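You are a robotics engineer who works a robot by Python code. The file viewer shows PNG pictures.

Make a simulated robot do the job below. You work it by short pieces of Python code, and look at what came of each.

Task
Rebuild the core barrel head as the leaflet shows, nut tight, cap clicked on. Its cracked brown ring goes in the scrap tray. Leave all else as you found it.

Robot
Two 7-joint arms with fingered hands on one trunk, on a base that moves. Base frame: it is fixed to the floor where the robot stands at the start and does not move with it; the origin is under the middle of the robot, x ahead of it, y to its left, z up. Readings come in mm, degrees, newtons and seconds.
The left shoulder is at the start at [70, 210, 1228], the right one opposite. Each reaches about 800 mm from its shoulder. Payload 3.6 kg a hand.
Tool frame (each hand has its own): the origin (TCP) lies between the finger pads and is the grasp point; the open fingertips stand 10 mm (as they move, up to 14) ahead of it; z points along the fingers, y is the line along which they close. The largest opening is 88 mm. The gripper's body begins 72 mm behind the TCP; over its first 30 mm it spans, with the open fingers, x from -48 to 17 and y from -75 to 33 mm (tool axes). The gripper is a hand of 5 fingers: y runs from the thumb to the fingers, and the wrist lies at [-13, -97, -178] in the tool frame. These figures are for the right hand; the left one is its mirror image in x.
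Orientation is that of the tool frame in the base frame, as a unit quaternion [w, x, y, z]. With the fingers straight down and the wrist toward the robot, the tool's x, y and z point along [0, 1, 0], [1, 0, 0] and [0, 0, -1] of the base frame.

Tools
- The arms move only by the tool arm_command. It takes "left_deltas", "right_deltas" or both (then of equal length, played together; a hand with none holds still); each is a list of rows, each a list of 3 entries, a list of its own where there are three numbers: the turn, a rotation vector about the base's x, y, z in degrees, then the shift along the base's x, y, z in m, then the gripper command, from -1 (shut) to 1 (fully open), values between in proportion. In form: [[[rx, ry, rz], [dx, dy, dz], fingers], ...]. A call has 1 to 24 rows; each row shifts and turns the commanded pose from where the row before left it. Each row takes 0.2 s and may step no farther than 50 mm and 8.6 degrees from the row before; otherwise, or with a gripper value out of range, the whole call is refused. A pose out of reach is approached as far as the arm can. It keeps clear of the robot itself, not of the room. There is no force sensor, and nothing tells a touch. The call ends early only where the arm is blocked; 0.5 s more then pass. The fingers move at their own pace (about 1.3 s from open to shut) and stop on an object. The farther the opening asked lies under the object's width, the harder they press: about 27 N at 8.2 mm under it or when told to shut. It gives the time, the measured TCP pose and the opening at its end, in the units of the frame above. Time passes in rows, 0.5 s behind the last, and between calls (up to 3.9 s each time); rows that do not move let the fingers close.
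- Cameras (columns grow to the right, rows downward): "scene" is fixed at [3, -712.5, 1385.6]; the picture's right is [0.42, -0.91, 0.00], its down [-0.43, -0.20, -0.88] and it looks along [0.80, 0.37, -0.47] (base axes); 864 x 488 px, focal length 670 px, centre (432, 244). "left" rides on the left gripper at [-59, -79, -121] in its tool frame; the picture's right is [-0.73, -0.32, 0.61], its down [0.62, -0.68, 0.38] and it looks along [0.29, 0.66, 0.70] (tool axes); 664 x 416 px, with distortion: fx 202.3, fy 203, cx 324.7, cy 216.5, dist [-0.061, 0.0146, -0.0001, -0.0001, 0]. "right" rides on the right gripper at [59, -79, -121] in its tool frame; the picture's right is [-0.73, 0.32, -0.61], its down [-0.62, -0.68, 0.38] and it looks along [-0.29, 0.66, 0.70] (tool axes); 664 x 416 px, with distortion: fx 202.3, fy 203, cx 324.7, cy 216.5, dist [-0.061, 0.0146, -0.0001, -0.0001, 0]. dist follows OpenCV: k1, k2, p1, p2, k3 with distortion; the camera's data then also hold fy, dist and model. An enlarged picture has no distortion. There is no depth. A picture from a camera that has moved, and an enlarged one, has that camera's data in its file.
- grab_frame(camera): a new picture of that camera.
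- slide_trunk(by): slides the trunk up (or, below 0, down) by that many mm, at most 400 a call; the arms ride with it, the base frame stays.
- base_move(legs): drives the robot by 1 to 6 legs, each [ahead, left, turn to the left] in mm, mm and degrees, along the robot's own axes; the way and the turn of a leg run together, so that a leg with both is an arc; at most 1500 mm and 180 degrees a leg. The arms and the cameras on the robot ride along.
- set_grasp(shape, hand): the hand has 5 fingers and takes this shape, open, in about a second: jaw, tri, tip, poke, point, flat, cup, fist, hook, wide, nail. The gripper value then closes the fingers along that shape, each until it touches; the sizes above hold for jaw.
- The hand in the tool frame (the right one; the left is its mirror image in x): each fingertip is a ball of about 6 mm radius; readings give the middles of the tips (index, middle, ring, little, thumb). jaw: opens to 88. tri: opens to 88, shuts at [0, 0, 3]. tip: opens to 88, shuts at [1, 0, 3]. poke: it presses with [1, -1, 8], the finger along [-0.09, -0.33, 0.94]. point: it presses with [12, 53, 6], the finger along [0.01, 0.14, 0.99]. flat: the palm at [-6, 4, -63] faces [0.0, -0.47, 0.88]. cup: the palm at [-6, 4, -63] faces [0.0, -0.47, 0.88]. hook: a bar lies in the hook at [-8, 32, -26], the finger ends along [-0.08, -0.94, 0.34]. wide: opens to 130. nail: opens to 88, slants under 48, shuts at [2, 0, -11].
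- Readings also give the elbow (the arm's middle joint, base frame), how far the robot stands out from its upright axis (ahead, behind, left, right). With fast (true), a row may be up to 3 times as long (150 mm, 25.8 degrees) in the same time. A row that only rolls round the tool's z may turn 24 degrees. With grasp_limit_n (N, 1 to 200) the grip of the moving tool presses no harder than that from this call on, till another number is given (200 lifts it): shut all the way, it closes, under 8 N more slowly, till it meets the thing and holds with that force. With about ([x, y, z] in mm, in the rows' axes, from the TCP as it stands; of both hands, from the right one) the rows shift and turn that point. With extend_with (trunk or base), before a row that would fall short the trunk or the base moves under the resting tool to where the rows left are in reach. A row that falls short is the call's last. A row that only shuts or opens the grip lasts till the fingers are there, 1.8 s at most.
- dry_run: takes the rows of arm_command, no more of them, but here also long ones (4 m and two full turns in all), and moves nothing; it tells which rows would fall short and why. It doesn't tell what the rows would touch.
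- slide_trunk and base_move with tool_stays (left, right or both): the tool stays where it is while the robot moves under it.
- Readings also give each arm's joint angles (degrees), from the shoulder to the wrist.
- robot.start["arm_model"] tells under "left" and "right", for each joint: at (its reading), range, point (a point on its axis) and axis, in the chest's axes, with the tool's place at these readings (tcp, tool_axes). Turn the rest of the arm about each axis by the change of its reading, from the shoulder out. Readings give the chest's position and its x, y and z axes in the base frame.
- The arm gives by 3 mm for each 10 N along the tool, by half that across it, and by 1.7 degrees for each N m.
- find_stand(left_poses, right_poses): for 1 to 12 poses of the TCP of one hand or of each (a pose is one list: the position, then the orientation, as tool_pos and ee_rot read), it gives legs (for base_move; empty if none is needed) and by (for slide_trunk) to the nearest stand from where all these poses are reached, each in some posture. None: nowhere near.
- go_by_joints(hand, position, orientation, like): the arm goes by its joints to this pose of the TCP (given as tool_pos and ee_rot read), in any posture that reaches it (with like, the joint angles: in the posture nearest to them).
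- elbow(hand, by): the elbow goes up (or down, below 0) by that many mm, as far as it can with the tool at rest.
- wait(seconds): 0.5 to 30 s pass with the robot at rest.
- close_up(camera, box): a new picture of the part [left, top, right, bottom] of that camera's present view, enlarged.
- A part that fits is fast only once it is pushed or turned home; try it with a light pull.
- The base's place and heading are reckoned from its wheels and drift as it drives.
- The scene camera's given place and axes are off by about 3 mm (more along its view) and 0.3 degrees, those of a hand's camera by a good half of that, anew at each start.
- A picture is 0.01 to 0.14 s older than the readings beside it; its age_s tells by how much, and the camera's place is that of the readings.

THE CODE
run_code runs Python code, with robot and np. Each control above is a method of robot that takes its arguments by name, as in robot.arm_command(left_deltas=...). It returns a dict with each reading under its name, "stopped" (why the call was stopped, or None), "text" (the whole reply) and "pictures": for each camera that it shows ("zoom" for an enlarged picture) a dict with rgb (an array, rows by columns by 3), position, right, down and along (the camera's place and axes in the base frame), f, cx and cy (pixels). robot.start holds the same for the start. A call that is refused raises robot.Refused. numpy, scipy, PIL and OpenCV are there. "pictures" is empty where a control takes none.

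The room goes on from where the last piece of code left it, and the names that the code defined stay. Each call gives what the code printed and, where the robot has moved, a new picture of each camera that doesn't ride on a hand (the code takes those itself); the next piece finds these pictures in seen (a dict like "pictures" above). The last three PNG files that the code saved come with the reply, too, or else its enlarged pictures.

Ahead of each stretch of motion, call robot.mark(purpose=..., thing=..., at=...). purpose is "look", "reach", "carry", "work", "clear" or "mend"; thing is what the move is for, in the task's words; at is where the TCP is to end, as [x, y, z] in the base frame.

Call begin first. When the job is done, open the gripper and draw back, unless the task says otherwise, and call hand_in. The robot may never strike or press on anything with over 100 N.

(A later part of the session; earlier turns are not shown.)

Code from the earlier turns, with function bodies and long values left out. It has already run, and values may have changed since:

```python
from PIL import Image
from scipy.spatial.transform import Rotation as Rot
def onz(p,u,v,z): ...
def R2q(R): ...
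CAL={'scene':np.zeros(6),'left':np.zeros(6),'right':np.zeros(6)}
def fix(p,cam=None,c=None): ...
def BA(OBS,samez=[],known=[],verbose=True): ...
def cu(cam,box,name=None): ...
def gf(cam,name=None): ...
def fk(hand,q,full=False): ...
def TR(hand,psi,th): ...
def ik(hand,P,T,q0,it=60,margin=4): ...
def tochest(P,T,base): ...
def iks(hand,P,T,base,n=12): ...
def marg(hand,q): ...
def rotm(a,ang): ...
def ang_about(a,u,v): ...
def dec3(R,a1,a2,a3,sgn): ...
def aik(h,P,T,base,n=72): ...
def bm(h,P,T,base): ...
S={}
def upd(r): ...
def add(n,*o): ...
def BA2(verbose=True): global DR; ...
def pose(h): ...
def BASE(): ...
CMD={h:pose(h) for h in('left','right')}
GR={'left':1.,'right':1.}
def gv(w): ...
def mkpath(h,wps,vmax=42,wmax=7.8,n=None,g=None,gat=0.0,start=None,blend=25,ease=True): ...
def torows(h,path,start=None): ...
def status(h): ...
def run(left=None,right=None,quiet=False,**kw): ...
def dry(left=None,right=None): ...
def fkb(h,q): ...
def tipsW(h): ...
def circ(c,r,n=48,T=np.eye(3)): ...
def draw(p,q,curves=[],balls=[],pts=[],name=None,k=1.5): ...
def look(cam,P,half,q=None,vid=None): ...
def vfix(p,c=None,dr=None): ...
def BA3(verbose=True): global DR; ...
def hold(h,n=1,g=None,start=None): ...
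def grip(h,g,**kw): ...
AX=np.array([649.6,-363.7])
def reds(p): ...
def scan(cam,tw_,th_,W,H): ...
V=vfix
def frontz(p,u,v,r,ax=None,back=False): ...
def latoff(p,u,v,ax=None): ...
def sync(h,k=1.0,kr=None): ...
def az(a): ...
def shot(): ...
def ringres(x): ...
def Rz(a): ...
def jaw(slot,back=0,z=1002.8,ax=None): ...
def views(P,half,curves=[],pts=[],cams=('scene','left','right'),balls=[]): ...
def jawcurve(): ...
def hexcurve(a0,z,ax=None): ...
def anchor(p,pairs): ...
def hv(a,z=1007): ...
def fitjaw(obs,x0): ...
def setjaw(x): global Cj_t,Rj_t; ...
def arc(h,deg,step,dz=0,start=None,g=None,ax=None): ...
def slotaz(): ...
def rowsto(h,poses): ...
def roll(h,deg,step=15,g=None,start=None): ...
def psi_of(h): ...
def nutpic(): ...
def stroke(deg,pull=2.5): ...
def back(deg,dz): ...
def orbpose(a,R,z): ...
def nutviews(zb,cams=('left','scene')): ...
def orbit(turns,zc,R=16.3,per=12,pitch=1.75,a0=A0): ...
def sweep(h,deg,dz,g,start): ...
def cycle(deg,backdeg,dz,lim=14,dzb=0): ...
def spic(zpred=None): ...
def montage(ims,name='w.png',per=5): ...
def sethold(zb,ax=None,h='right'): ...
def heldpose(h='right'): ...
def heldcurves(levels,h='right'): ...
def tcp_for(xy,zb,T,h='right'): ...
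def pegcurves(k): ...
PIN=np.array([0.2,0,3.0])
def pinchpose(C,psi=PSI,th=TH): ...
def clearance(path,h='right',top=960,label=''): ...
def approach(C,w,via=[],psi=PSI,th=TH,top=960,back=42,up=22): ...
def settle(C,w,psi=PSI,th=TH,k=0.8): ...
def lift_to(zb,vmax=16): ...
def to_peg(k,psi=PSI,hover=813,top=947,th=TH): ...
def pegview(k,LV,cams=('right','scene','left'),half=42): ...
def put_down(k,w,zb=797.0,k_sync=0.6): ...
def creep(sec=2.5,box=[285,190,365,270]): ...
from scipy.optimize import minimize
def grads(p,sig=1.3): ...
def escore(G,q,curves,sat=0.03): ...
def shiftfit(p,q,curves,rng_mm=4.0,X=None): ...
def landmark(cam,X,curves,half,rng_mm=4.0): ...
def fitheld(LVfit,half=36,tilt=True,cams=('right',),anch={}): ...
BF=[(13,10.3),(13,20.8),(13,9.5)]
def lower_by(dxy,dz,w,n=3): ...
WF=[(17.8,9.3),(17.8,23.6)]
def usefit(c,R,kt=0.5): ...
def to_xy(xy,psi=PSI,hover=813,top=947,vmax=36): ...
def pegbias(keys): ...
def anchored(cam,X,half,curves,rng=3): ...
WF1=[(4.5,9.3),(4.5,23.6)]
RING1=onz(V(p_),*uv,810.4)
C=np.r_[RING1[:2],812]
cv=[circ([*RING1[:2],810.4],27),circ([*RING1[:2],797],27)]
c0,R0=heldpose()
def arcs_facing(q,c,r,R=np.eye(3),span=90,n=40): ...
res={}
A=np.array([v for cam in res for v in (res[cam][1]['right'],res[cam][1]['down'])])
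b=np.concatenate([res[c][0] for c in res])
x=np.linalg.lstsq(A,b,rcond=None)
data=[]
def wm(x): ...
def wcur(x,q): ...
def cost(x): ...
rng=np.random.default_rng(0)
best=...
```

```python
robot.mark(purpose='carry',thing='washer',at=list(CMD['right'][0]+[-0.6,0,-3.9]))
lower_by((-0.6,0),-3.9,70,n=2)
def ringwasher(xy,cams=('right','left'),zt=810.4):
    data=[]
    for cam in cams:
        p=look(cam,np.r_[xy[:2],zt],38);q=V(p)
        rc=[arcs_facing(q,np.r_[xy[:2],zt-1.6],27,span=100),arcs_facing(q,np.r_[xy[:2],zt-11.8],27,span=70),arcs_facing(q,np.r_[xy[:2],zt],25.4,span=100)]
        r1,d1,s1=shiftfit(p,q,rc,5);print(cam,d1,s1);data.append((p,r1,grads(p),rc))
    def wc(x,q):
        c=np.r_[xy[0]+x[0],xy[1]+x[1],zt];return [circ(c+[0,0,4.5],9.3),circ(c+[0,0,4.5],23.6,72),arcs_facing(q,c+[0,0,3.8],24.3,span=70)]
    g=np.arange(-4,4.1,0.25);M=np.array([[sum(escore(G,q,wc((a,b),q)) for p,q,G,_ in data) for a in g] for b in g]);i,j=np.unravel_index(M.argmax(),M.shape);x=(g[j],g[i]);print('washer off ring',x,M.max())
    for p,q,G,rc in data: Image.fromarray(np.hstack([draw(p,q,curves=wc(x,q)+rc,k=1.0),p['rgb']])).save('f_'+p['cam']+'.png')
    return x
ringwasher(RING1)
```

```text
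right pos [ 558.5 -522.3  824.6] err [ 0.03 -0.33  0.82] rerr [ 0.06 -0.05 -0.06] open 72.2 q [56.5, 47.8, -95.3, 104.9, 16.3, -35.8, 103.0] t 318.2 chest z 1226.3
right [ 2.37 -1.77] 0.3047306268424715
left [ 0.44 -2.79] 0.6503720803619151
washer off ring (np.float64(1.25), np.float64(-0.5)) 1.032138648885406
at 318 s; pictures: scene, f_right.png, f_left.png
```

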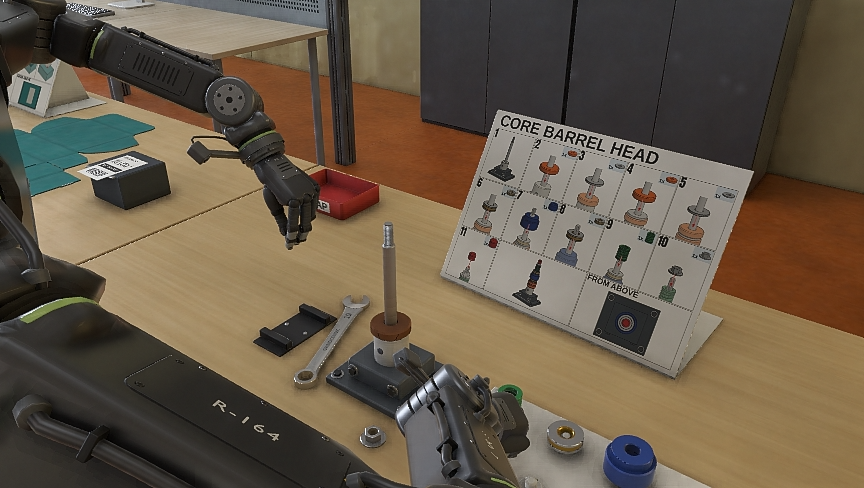

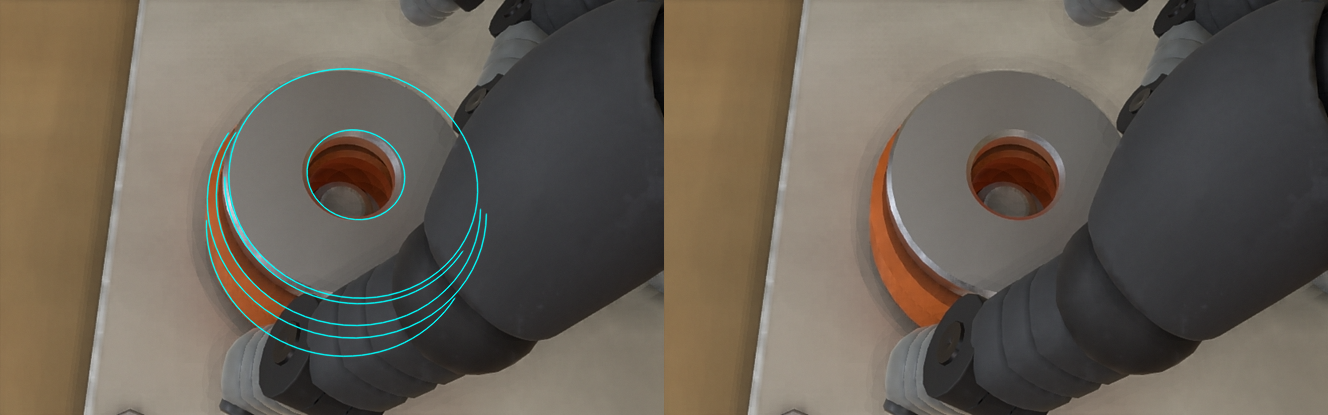

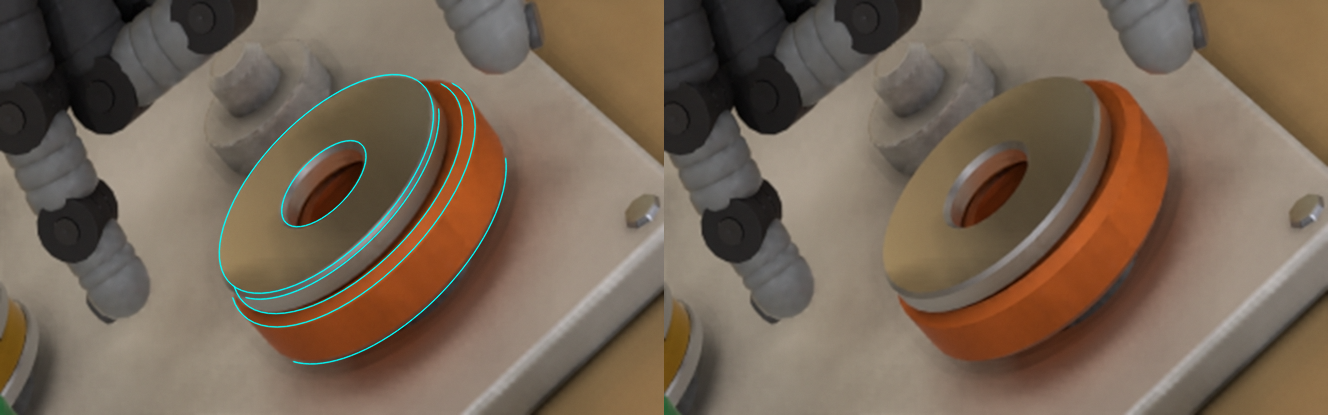

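```python
b=BASE();print(b)
PINL=np.array([-0.2,0,3.])
for th in (45,55,62):
    row=[]
    for psi in range(-170,-20,15):
        T=TR('left',psi,th);row.append((psi,min(bm('left',np.r_[AX,z]-T@PINL,T,b) for z in(872,950,1040))))
    print(th,row)
for dz in (0,-60,-100,-140,-180):
    bb=(b[0],b[1],b[2],b[3]+dz);best=[]
    for th in (30,45,55,62):
        m=[(bm('left',np.array([1095,15,805.]),TR('left',psi,th),bb),psi) for psi in range(-90,30,10)]
        best.append((th,max(m)))
    print(dz,best)
p=cu('scene',[280,150,400,230],'w.png');q=V(p)
f=gf('scene');qf=V(f)
print(onz(qf,442,277,783),onz(qf,675,378,783),onz(qf,722,318,783))
pl=gf('left','l.png')
```

```text
(204.5, -165.6, np.float64(-33.972928873845966), 1226.3)
45 [(-170, 29), (-155, 38), (-140, 27), (-125, 18), (-110, 11), (-95, 7), (-80, 6), (-65, 3), (-50, 3), (-35, -1)]
55 [(-170, 35), (-155, 34), (-140, 25), (-125, 17), (-110, 12), (-95, 9), (-80, 5), (-65, 2), (-50, 2), (-35, 0)]
62 [(-170, 37), (-155, 31), (-140, 23), (-125, 17), (-110, 13), (-95, 12), (-80, 8), (-65, 4), (-50, 1), (-35, 3)]
0 [(30, (-1, 20)), (45, (-1, 20)), (55, (-1, 20)), (62, (-1, 20))]
-60 [(30, (-1, 20)), (45, (-1, 20)), (55, (-1, 20)), (62, (-1, 20))]
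-100 [(30, (36, -30)), (45, (32, -30)), (55, (20, -40)), (62, (-1, 20))]
-140 [(30, (47, -30)), (45, (42, -30)), (55, (33, -40)), (62, (22, -40))]
-180 [(30, (51, -40)), (45, (47, -40)), (55, (40, -40)), (62, (31, -40))]
[ 925.93 -311.85  783.  ] [ 821.83 -714.72  783.  ] [1006.46 -761.2   783.  ]
at 318 s; pictures: w.png, l.png
```

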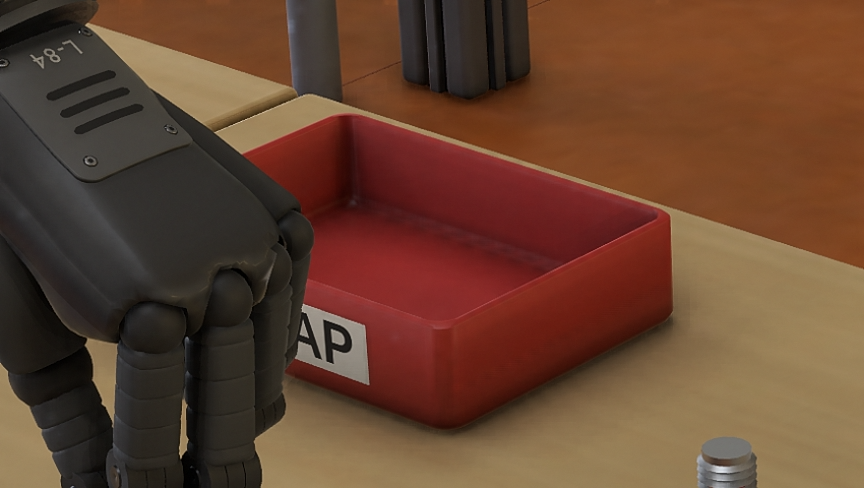

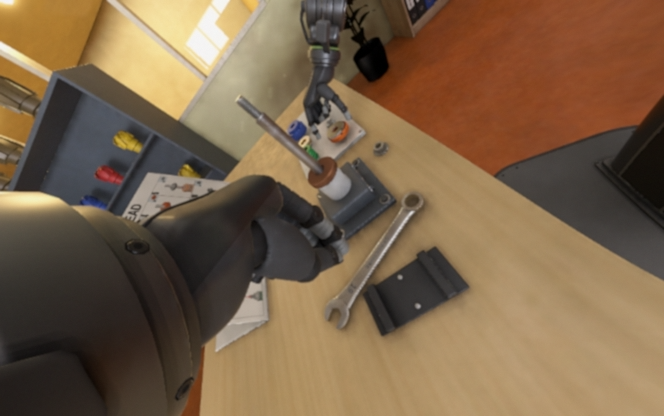

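```python
for uv in [(445,323),(668,213),(345,115)]: print(onz(q,*uv,818))
print(onz(q,448,430,783))
PSL,THL=-150,58
def pinchL(C,psi=PSL,th=THL):
    T=TR('left',psi,th);return np.array(C,float)-T@PINL,T
CB=np.r_[AX,872.8]
P,T=pinchL(CB);pre=P-45*az(PSL)+[0,0,22]
robot.mark(purpose='reach',thing='cracked brown ring',at=list(P))
upd(robot.set_grasp(shape='tip',hand='left'));GR['left']=gv(76);sync('left',1.0)
p=mkpath('left',[(pre,T)],vmax=36,g=gv(76));p+=mkpath('left',[(P,T)],vmax=16,start=p[-1][:2])
clearance(p,h='left',top=879);dry(left=p);pL=p
```

```text
[1046.14  -35.6   818.  ]
[1158.39  -56.3   818.  ]
[1185.15   94.9   818.  ]
[1038.41  -39.3   783.  ]
clear  {'cam': 51, 'brk': 73, 'wrist': 87, 'base': 60, 'body': 30, 'palm': 12, 'thenar': 32, 'thumb': 9, 'index': 9}
13 rows: every row is in reach
left fingertips at the last pose, as now bent (base frame): [[674.0, -406.0, 871.0], [672.0, -346.0, 901.0], [684.0, -337.0, 902.0], [694.0, -330.0, 903.0], [625.0, -322.0, 871.0]]
at 319 s; pictures: scene
```

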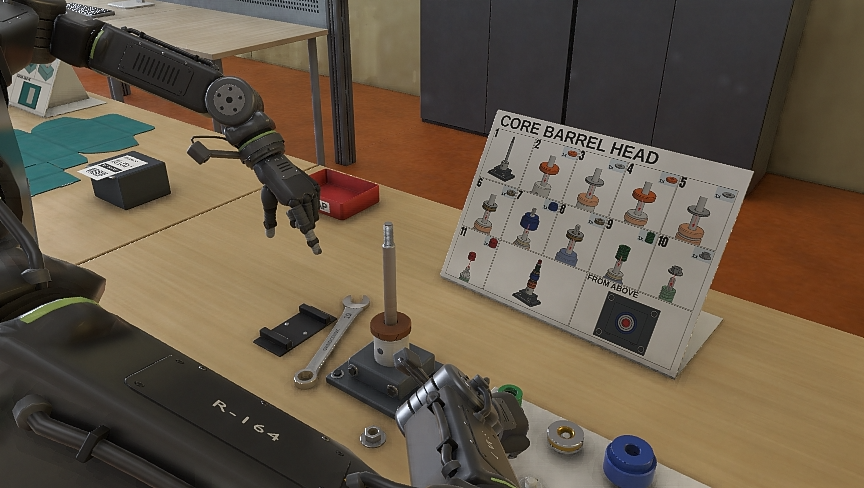

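```python
run(left=pL)
P,T=pose('left');print('pinch off',P+T@PINL-CB)
rc=[circ(np.r_[AX,879],25.4),circ(np.r_[AX,867],27),circ(np.r_[AX,1021.7],4.5)]
views(CB,55,curves=rc,balls=tipsW('left'))
```

```text
left pos [ 650.5 -363.5  874.5] err [-0.62 -0.68 -0.74] rerr [ 0.26  0.06 -0.03] open 78.0 q [93.3, 40.1, -136.5, 100.7, 117.8, 1.5, 12.2] t 322.4 chest z 1230.4
pinch off [-0.63 -0.67 -0.74]
at 322 s; pictures: scene, v_scene.png, v_left.png, v_right.png
```

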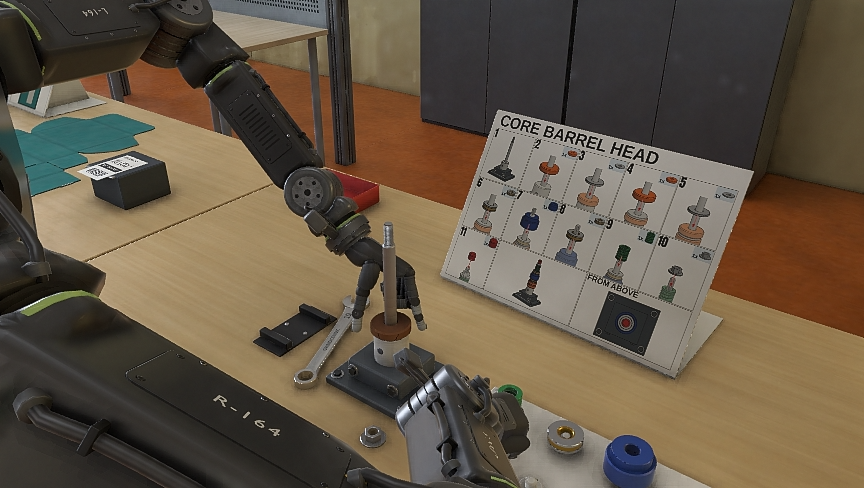

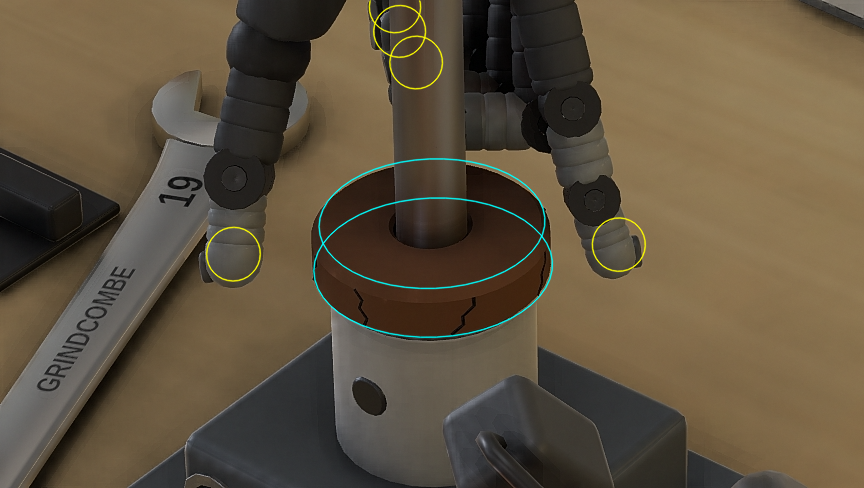

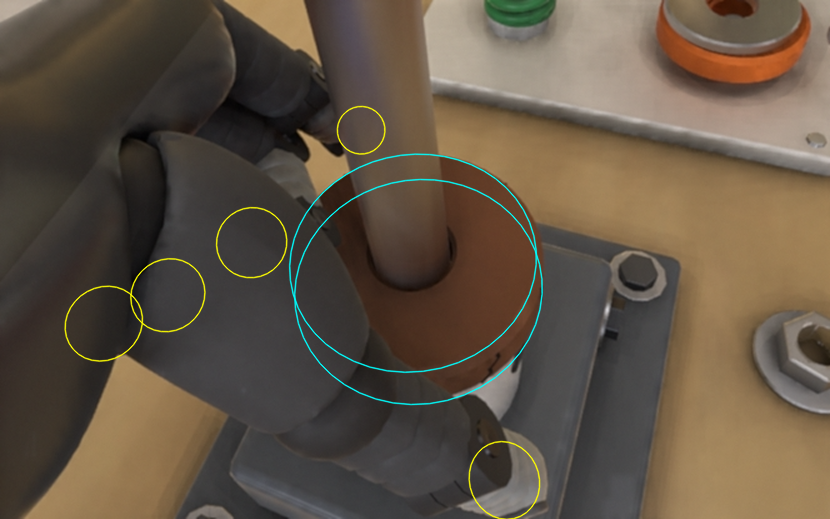

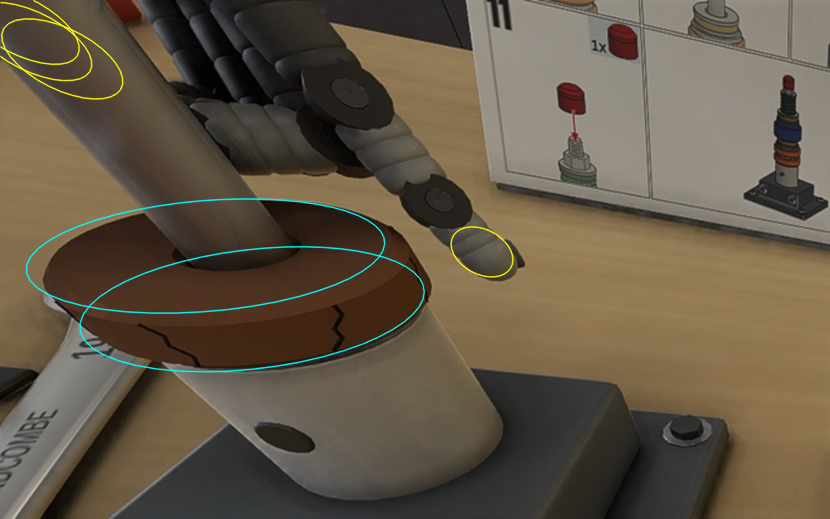

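```python
robot.mark(purpose='reach',thing='cracked brown ring',at=list(CMD['left'][0]))
grip('left',-1,grasp_limit_n=10)
P,T=pose('left');print('pinch off',P+T@PINL-CB,tipsW('left')[[0,4]])
views(CB,55,curves=[],balls=tipsW('left')[[0,4]],cams=('scene','right'))
```

```text
left pos [ 648.6 -363.9  872. ] err [-2.52 -1.08 -3.24] rerr [ 0.34  0.16 -0.1 ] open 58.6 q [93.4, 40.0, -136.7, 100.8, 117.9, 1.6, 12.3] t 325.0 chest z 1230.6
[[-0.6, 32.3, 5.3], [7.1, -2.5, -48.1], [21.4, -6.3, -52.5], [30.0, -6.1, -57.6], [-1.5, -27.7, 2.9]]
pinch off [-2.53 -1.06 -3.24] [[ 661.81 -393.53  867.61]
 [ 632.35 -341.28  870.52]]
at 325 s; pictures: scene, v_scene.png, v_right.png
```

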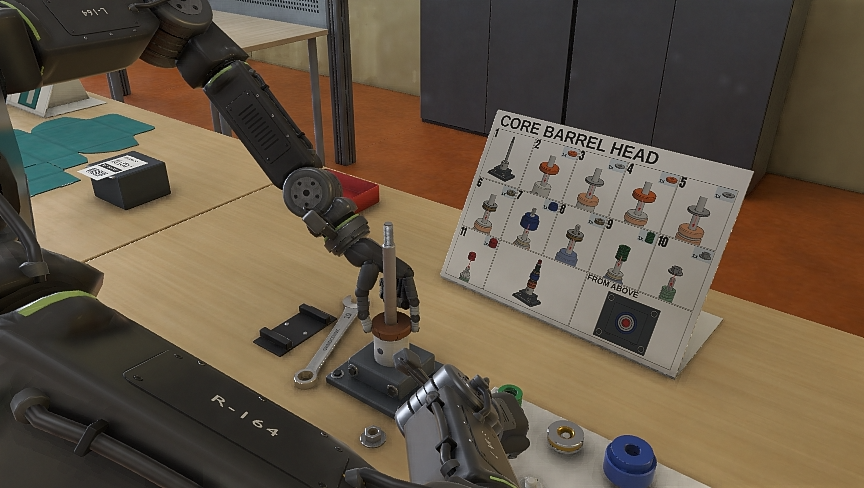

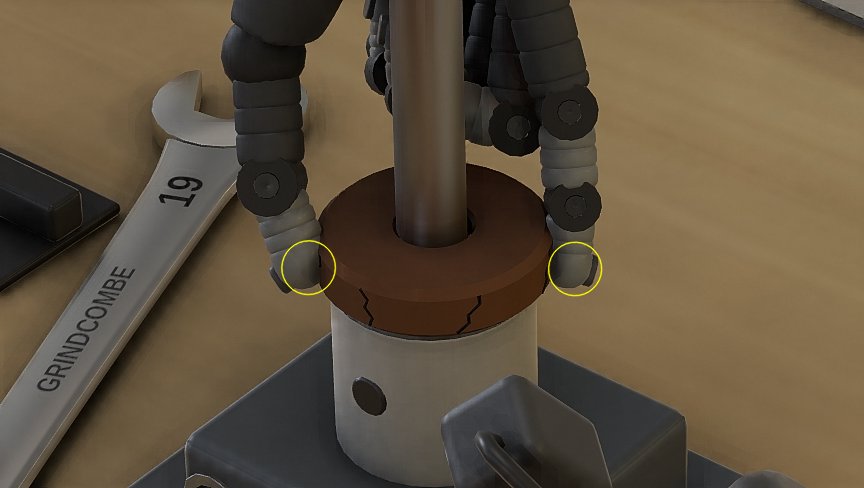

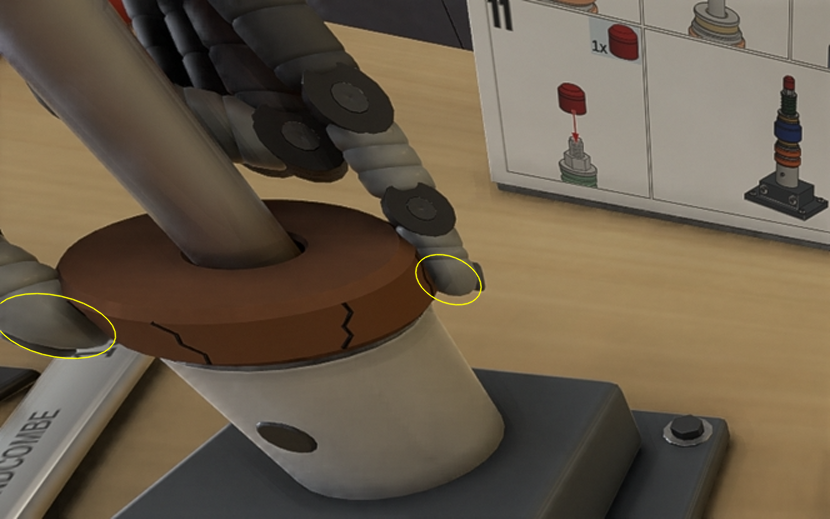

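```python
P,T=CMD['left'];robot.mark(purpose='carry',thing='cracked brown ring',at=list(P+[0,0,170]))
run(left=mkpath('left',[(P+[0,0,170],T)],vmax=16))
print(S['left_fingertips'])
views(np.r_[AX,1035],55,curves=[],balls=tipsW('left')[[0,4]],cams=('scene','left'))
```

```text
left pos [ 649.5 -364.1 1043. ] err [-1.62 -1.28 -2.24] rerr [0.29 0.07 0.07] open 49.3 q [123.3, 44.7, -141.0, 114.7, 122.7, -11.4, 22.7] t 328.0 chest z 1230.6
[[-0.4, 33.4, 3.6], [6.7, -2.0, -49.4], [20.8, -4.4, -54.7], [31.1, -5.9, -58.9], [-0.6, -24.7, 2.5]]
at 328 s; pictures: scene, v_scene.png, v_left.png
```

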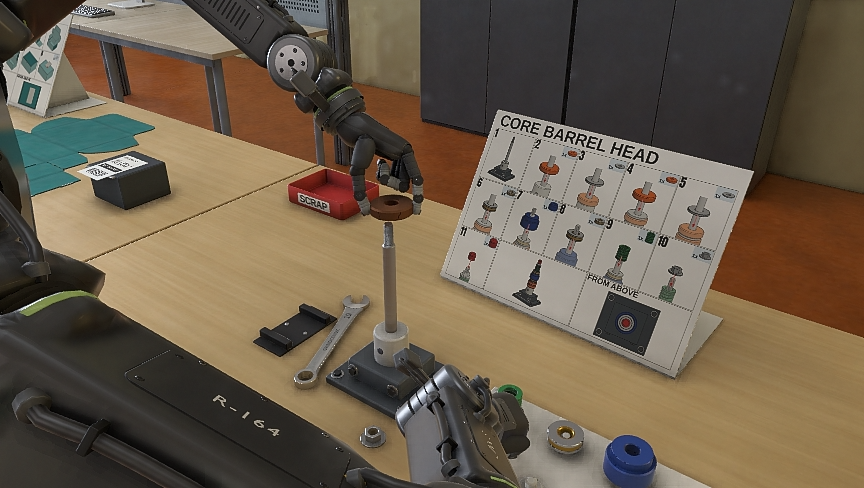

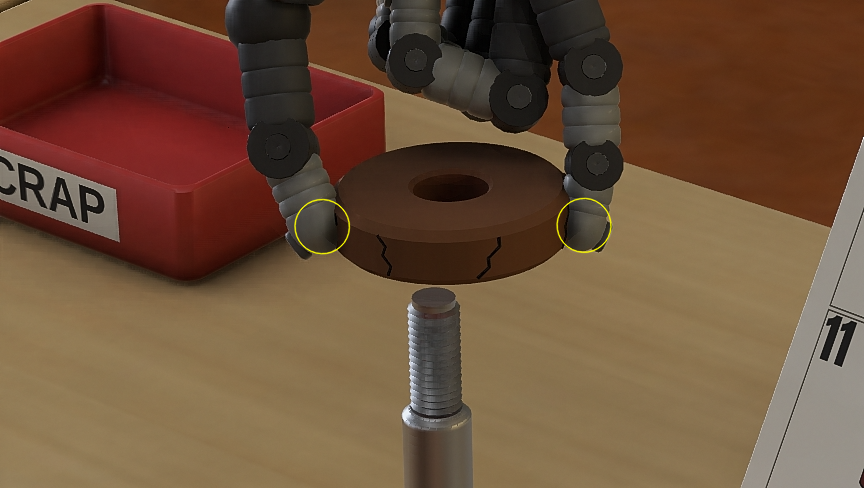

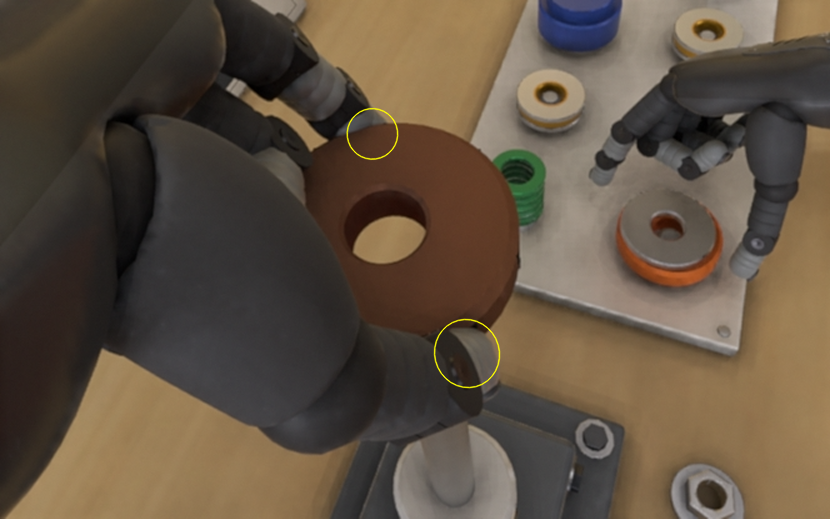

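```python
b=BASE();bb=(b[0],b[1],b[2],b[3]-135)
print('right margin low',bm('right',*pose('right'),bb))
T1=TR('left',-45,56);P1=np.array([985,-50,1005.])
print(bm('left',P1,T1,b),bm('left',np.array([1105,22,797.]),TR('left',-40,55),bb),bm('left',np.array([1100,20,860.]),TR('left',-40,55),bb))
P,T=CMD['left']
p=mkpath('left',[(P+[40,50,5],TR('left',-135,58)),(P1,T1)],vmax=36,wmax=7)
r=dry(left=p)
if 'every row is in reach' in r['text']:
    robot.mark(purpose='carry',thing='cracked brown ring',at=[1105,22,797])
    run(left=p)
    print(S['left_fingertips'],S['right_tool_pos'])
```

```text
right margin low 23
27 -1 36
17 rows: every row is in reach
left fingertips at the last pose, as now bent (base frame): [[1010.0, -28.0, 1000.0], [959.0, -28.0, 1040.0], [947.0, -19.0, 1037.0], [939.0, -12.0, 1035.0], [967.0, -69.0, 1002.0]]
left pos [ 984.7  -49.3 1005. ] err [-0.3  0.7  0. ] rerr [ 0.13 -0.14  0.19] open 47.9 q [100.0, 74.0, -117.8, 89.5, 41.6, -53.6, 130.4] t 332.2 chest z 1230.0
[[-0.5, 33.2, 3.3], [6.7, -2.0, -49.4], [20.8, -4.4, -54.7], [31.1, -5.9, -58.9], [-0.6, -24.4, 2.4]] [558.3, -522.1, 824.3]
at 332 s; pictures: scene
```

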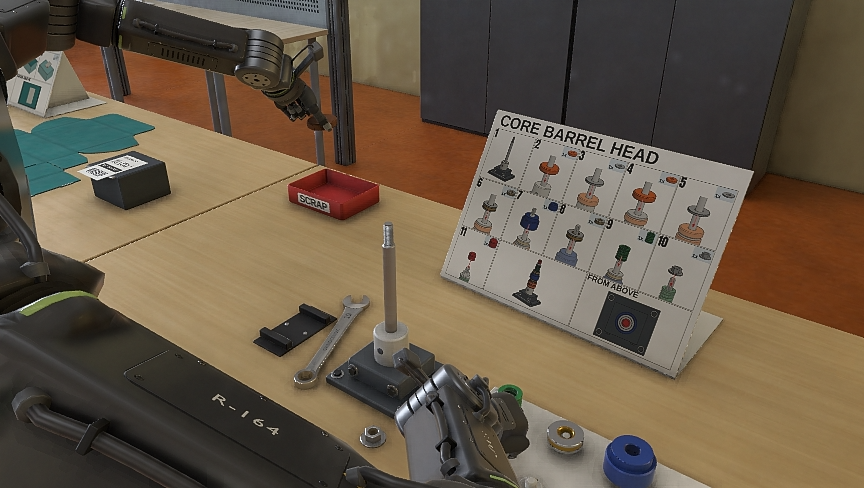

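```python
b=BASE()
for dz in (-135,-150,-165):
    bb=(b[0],b[1],b[2],b[3]+dz)
    print(dz,bm('right',*pose('right'),bb),[(x,th,bm('left',np.array([x,22,797.]),TR('left',-40,th),bb)) for x in (1095,1105) for th in (50,54)])
robot.mark(purpose='carry',thing='cracked brown ring',at=[1098,22,797])
r=upd(robot.slide_trunk(by=-150,tool_stays='right'));print(r['text'][:600])
sync('left',1.0);print(CMD['right'][0],pose('right')[0],pose('left')[0])
```

```text
-135 23 [(1095, 50, 33), (1095, 54, 29), (1105, 50, 21), (1105, 54, -1)]
-150 22 [(1095, 50, 36), (1095, 54, 33), (1105, 50, 27), (1105, 54, 21)]
-165 21 [(1095, 50, 39), (1095, 54, 36), (1105, 50, 31), (1105, 54, 26)]
time_s: 335.1
left_tool_pos: [983.9, -50.1, 853.9]
left_ee_rot: [0.271, 0.365, 0.884, -0.11]
left_opening: 49.4
left_shape: tip
left_fingertips: [[-0.5, 33.3, 3.6], [6.7, -2.0, -49.4], [20.8, -4.4, -54.7], [31.1, -5.9, -58.9], [0.0, -23.4, 2.7]]
left_joint angles: [103.7, 73.3, -122.4, 89.5, 42.2, -52.9, 131.4]
left_elbow: [631.9, 145.2, 1090.6]
right_tool_pos: [558.4, -522.0, 824.9]
right_ee_rot: [-0.111, 0.861, 0.447, 0.215]
right_opening: 72.2
right_shape: tip
right_fingertips: [[0.6, 40.5, 4.7], [-6.5, -2.8, -39.1], [-21.7, -4.9, -46.9], [-29.9, -7.5, -51.6], [0.3, -41.4, 3.5]]
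right_joint
[ 558.47 -521.97  823.78] [ 558.4 -522.   824.9] [983.9 -50.1 853.9]
at 335 s; pictures: scene
```

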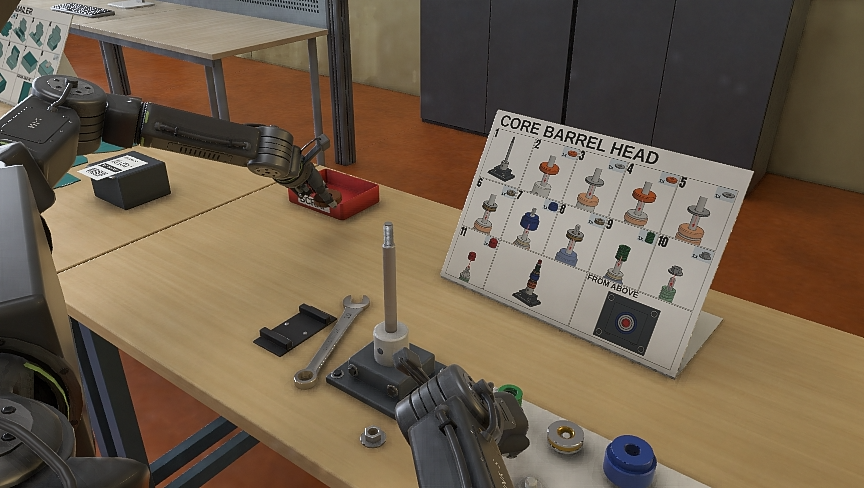

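```python
TC=np.array([1111,27.]);u1=az(-10.3)[:2];u2=az(79.7)[:2]
def tray_clear(P,T):
    pts=np.array([[x,y,z] for x in (48,) for y in(-10,10,35) for z in(-45,-60,-80,-109)]+[[35,y,z] for y in (0,20,40) for z in (-32,-45)]+[[0,-52,z] for z in(0,-30,-60)]+[[0,52,z] for z in (0,-30)],float)
    X=P+pts@T.T;a=(X[:,:2]-TC)@u1;bq=(X[:,:2]-TC)@u2
    dw=np.abs(np.minimum(58-np.abs(a),78-np.abs(bq)))
    return np.min(np.hypot(dw,np.maximum(X[:,2]-821,0)))
b=BASE();out=[]
for psi in range(-80,-30,5):
  for th in (52,55,58):
    for x in (1095,1100,1105,1110):
      for y in (0,10,20,30):
        P=np.array([x,y,799.]);T=TR('left',psi,th);c=tray_clear(P,T)
        if c>8: out.append((bm('left',P,T,b),round(c,1),psi,th,x,y))
out.sort(reverse=True);print(out[:12])
pl=gf('left');ql=V(pl)
rim=[np.r_[TC+a*u1+bq*u2,820] for a,bq in[(-59,-79),(59,-79),(59,79),(-59,79),(-59,-79)]]
views(np.r_[TC,810],110,curves=[np.array(rim)],cams=('left','scene'))
```

```text
[(-1, np.float64(10.8), -65, 58, 1110, 0), (-1, np.float64(9.8), -65, 55, 1110, 0), (-1, np.float64(9.3), -70, 58, 1110, 0), (-1, np.float64(9.1), -65, 58, 1110, 10), (-1, np.float64(8.9), -65, 52, 1110, 0), (-1, np.float64(8.7), -70, 55, 1110, 0), (-1, np.float64(8.1), -60, 58, 1110, 0), (-1, np.float64(8.1), -65, 55, 1110, 10)]
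at 335 s; pictures: v_left.png, v_scene.png
```

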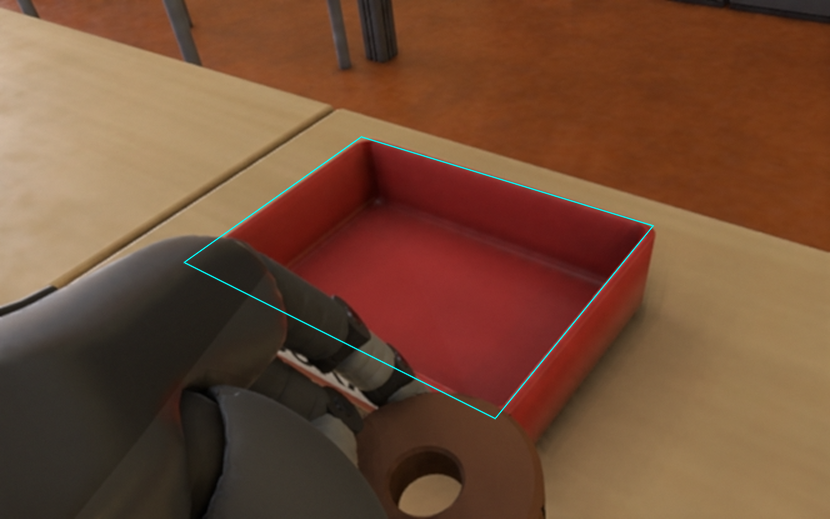

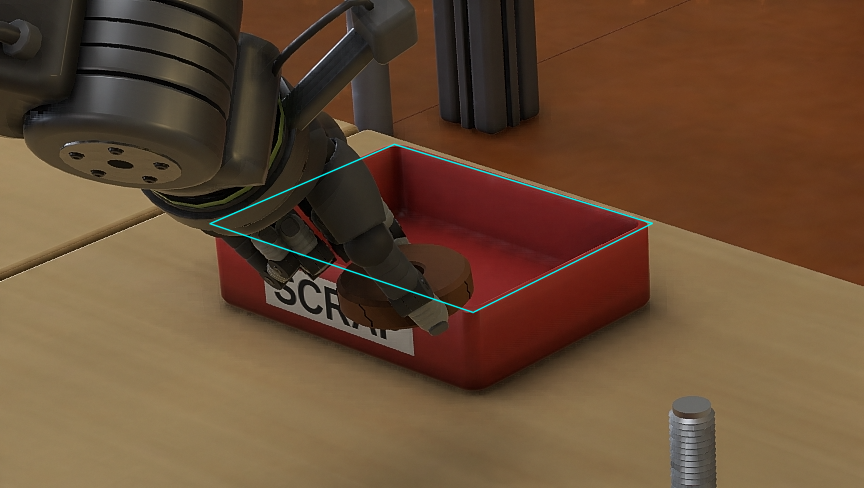

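```python
for z in (799,803,807,811):
  out=[]
  for psi in range(-70,-25,5):
   for th in (52,55,58):
    for x in (1095,1100,1105,1110):
      for y in (0,10,20,30,40):
        P=np.array([x,y,float(z)]);T=TR('left',psi,th);c=tray_clear(P,T)
        if c>5:
            m=bm('left',P,T,b)
            if m>12: out.append((round(float(c),1),m,psi,th,x,y))
  out.sort(reverse=True);print(z,out[:6])
```

```text
799 []
803 [(6.4, 25, -55, 58, 1095, 10), (5.8, 26, -55, 58, 1095, 0), (5.8, 22, -50, 58, 1100, 10), (5.4, 14, -45, 58, 1105, 20), (5.1, 21, -50, 58, 1100, 20)]
807 [(6.4, 26, -55, 58, 1095, 10), (6.3, 27, -50, 55, 1100, 10), (6.3, 16, -55, 55, 1100, 30), (6.2, 30, -55, 55, 1095, 0), (6.0, 28, -55, 55, 1095, 10), (5.8, 27, -55, 58, 1095, 0)]
811 [(7.0, 27, -55, 58, 1095, 10), (6.5, 32, -55, 52, 1095, 0), (6.4, 28, -55, 58, 1095, 0), (6.4, 25, -50, 58, 1100, 10), (6.3, 28, -50, 55, 1100, 10), (6.3, 18, -55, 55, 1100, 30)]
at 335 s; pictures: none, as the robot has not moved
```

```python
T2=TR('left',-54,58);P2=np.array([1097,10,801.])
p=mkpath('left',[(np.array([1060,-10,862.]),T2),(P2+[0,0,45],T2)],vmax=30);p+=mkpath('left',[(P2,T2)],vmax=16,start=p[-1][:2])
r=dry(left=p)
if 'every row is in reach' in r['text']:
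    robot.mark(purpose='carry',thing='cracked brown ring',at=list(P2))
    run(left=p)
    views(np.r_[TC,810],110,curves=[np.array(rim)],cams=('left','scene'))
```

```text
10 rows: every row is in reach
left fingertips at the last pose, as now bent (base frame): [[1126.0, 28.0, 798.0], [1077.0, 34.0, 839.0], [1066.0, 45.0, 837.0], [1059.0, 53.0, 835.0], [1078.0, -5.0, 800.0]]
left pos [1096.1    9.8  801.2] err [-0.9 -0.2  0.2] rerr [ 0.03  0.16 -0.23] open 49.2 q [77.5, 51.0, -105.5, 24.0, 101.1, -25.9, 58.3] t 337.7 chest z 1078.0
at 338 s; pictures: scene, v_left.png, v_scene.png
```

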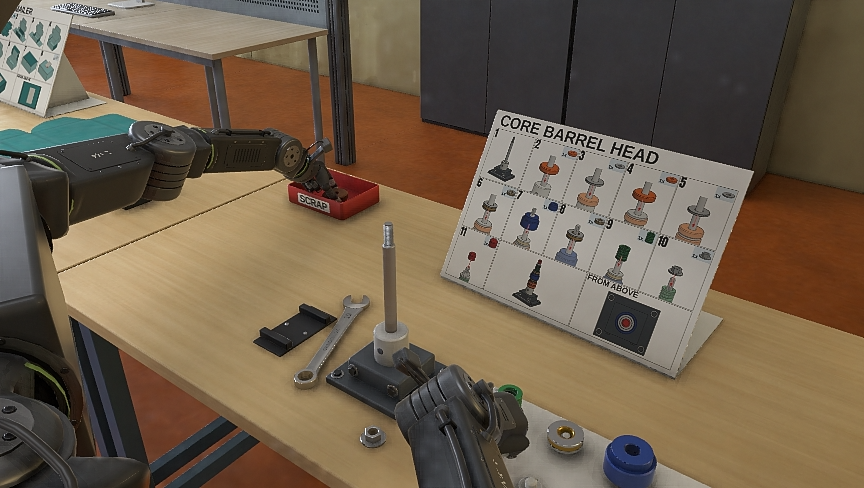

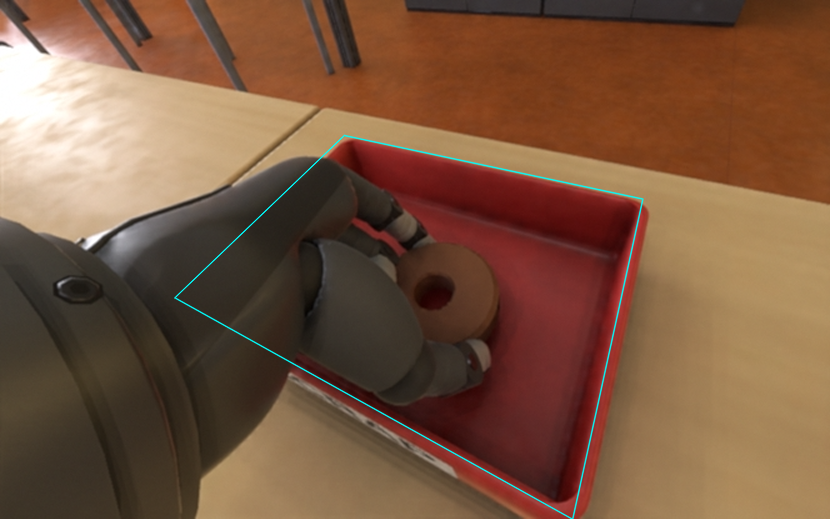

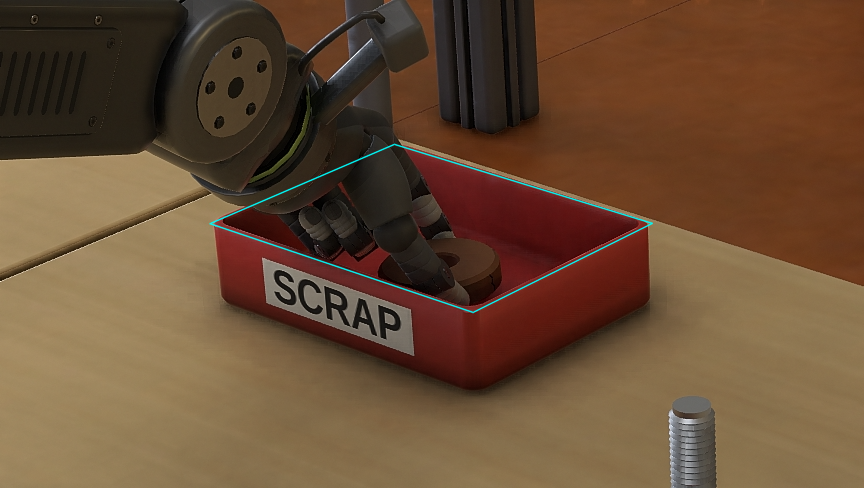

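```python
P,T=CMD['left'];P3=P+[0,0,-4.5]
robot.mark(purpose='carry',thing='cracked brown ring',at=list(P3))
run(left=[(P3,T,-1),(P3,T,-1),(P3,T,gv(70))],quiet=True)
P4=np.array([985,-60,870.]);robot.mark(purpose='clear',thing='cracked brown ring',at=list(P4))
p=mkpath('left',[(P3+[-3,0,55],T),(P4,TR('left',-75,62))],vmax=32)
run(left=p)
views(np.r_[TC,810],110,curves=[np.array(rim)],cams=('left','scene'))
```

```text
left pos [983.5 -60.7 869.6] err [-1.5 -0.7 -0.4] rerr [0.05 0.45 0.21] open 68.8 q [105.6, 76.1, -119.4, 81.4, 71.0, -36.0, 77.2] t 342.5 chest z 1076.5
at 343 s; pictures: scene, v_left.png, v_scene.png
```

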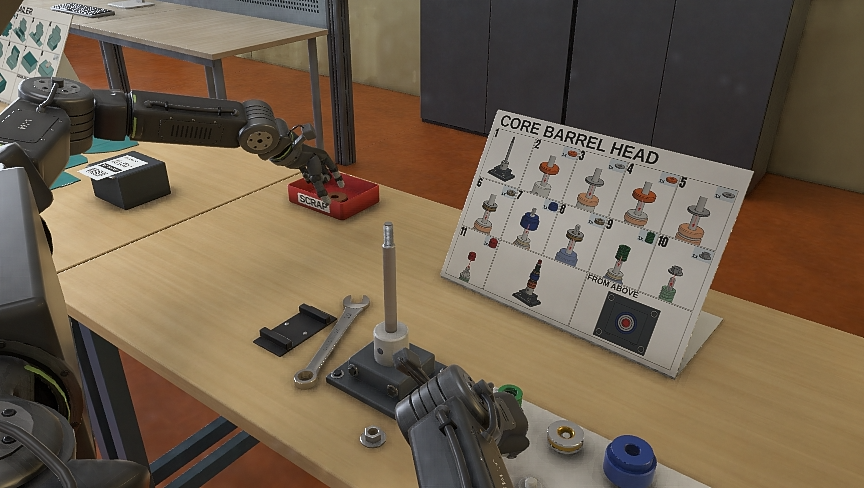

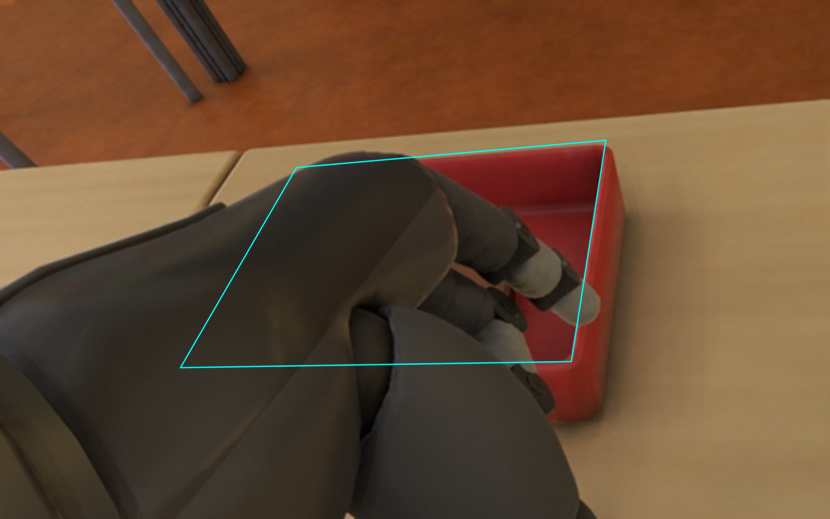

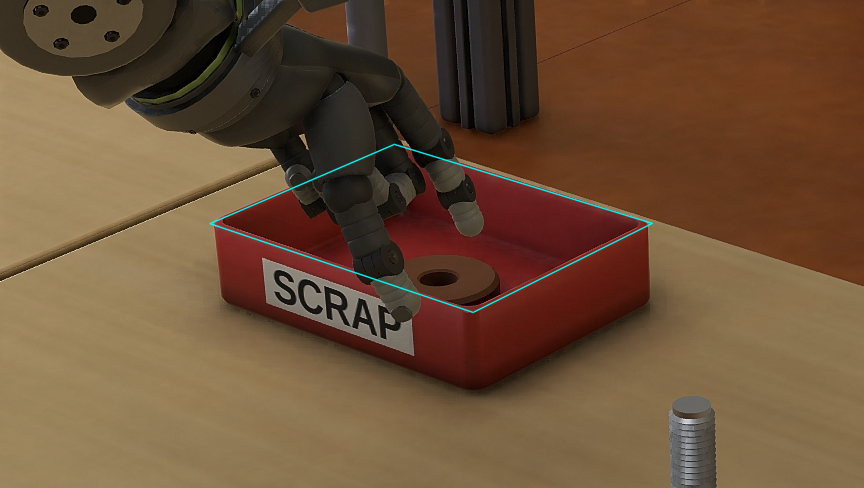

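```python
PW=np.array([691,-184,937.]);TW=TR('left',169,90)
robot.mark(purpose='clear',thing='cracked brown ring',at=list(PW))
r=upd(robot.slide_trunk(by=150,tool_stays='right'));sync('left',1.0);print(pose('left')[0],pose('right')[0],BASE())
P,T=CMD['left']
p=mkpath('left',[(PW,TW)],vmax=40,wmax=7.8,g=-1)
r=dry(left=p)
if 'every row is in reach' in r['text']: run(left=p)
```

```text
[ 984.6  -60.4 1019.9] [ 556.9 -523.2  823.8] (205.0, -166.2, np.float64(-33.972928873845966), 1227.2)
17 rows: every row is in reach
left fingertips at the last pose, as now bent (base frame): [[683.0, -224.0, 933.0], [698.0, -182.0, 977.0], [712.0, -182.0, 984.0], [722.0, -183.0, 989.0], [699.0, -142.0, 935.0]]
left pos [ 691.4 -184.9  937.5] err [ 0.4 -0.9  0.5] rerr [ 0.03  0.34 -0.02] open 0.0 q [99.5, 76.7, -122.6, 115.9, 108.4, -37.3, -43.9] t 349.2 chest z 1228.4
at 349 s; pictures: scene
```

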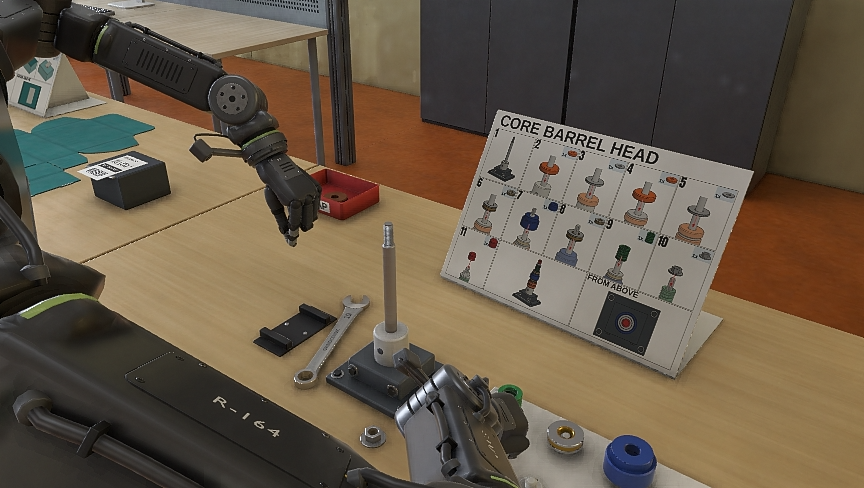

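```python
a=cu('scene',[470,105,620,215],'w1.png');a=cu('scene',[600,135,755,260],'w2.png');a=cu('scene',[440,185,690,330],'w3.png')
```

```text
at 349 s; pictures: w1.png, w2.png, w3.png
```

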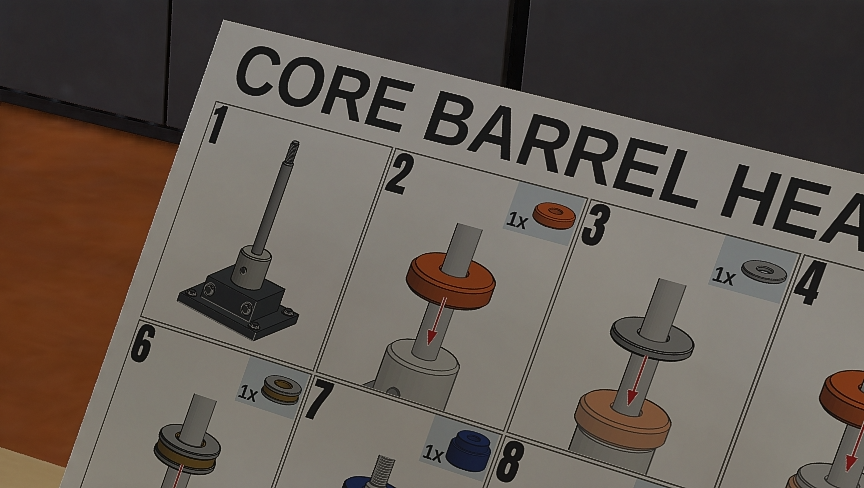

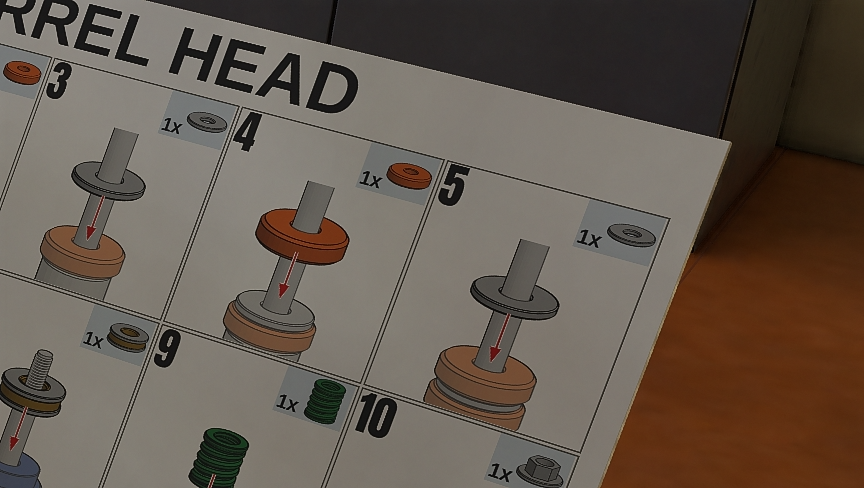

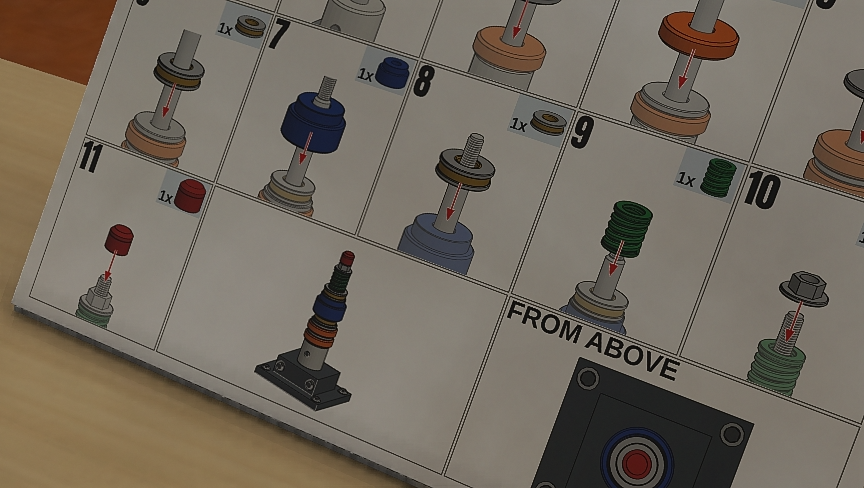

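```python
C=np.r_[RING1[:2]+[-0.4,-0.9],803.6]
P,T=pinchpose(C);robot.mark(purpose='reach',thing='new orange ring with washer',at=list(P))
sync('right',0.7,0.5)
run(right=mkpath('right',[(P,T)],n=3,g=gv(74)))
Pp,Tp=pose('right');print('pinch off',Pp+Tp@PIN-C,tipsW('right')[[0,4]])
views(C,52,curves=[circ(np.r_[C[:2],808.8],27)],balls=tipsW('right')[[0,4]],cams=('right','left'))
```

```text
right pos [ 556.3 -522.7  805.3] err [ 0.63 -1.23 -0.85] rerr [ 0.1  -0.12 -0.03] open 76.0 q [53.6, 46.6, -95.0, 101.9, 12.9, -33.8, 104.4] t 350.3 chest z 1228.4
pinch off [ 0.63 -1.23 -0.85] [[ 593.   -545.96  801.98]
 [ 520.78 -496.03  802.98]]
at 350 s; pictures: scene, v_right.png, v_left.png
```

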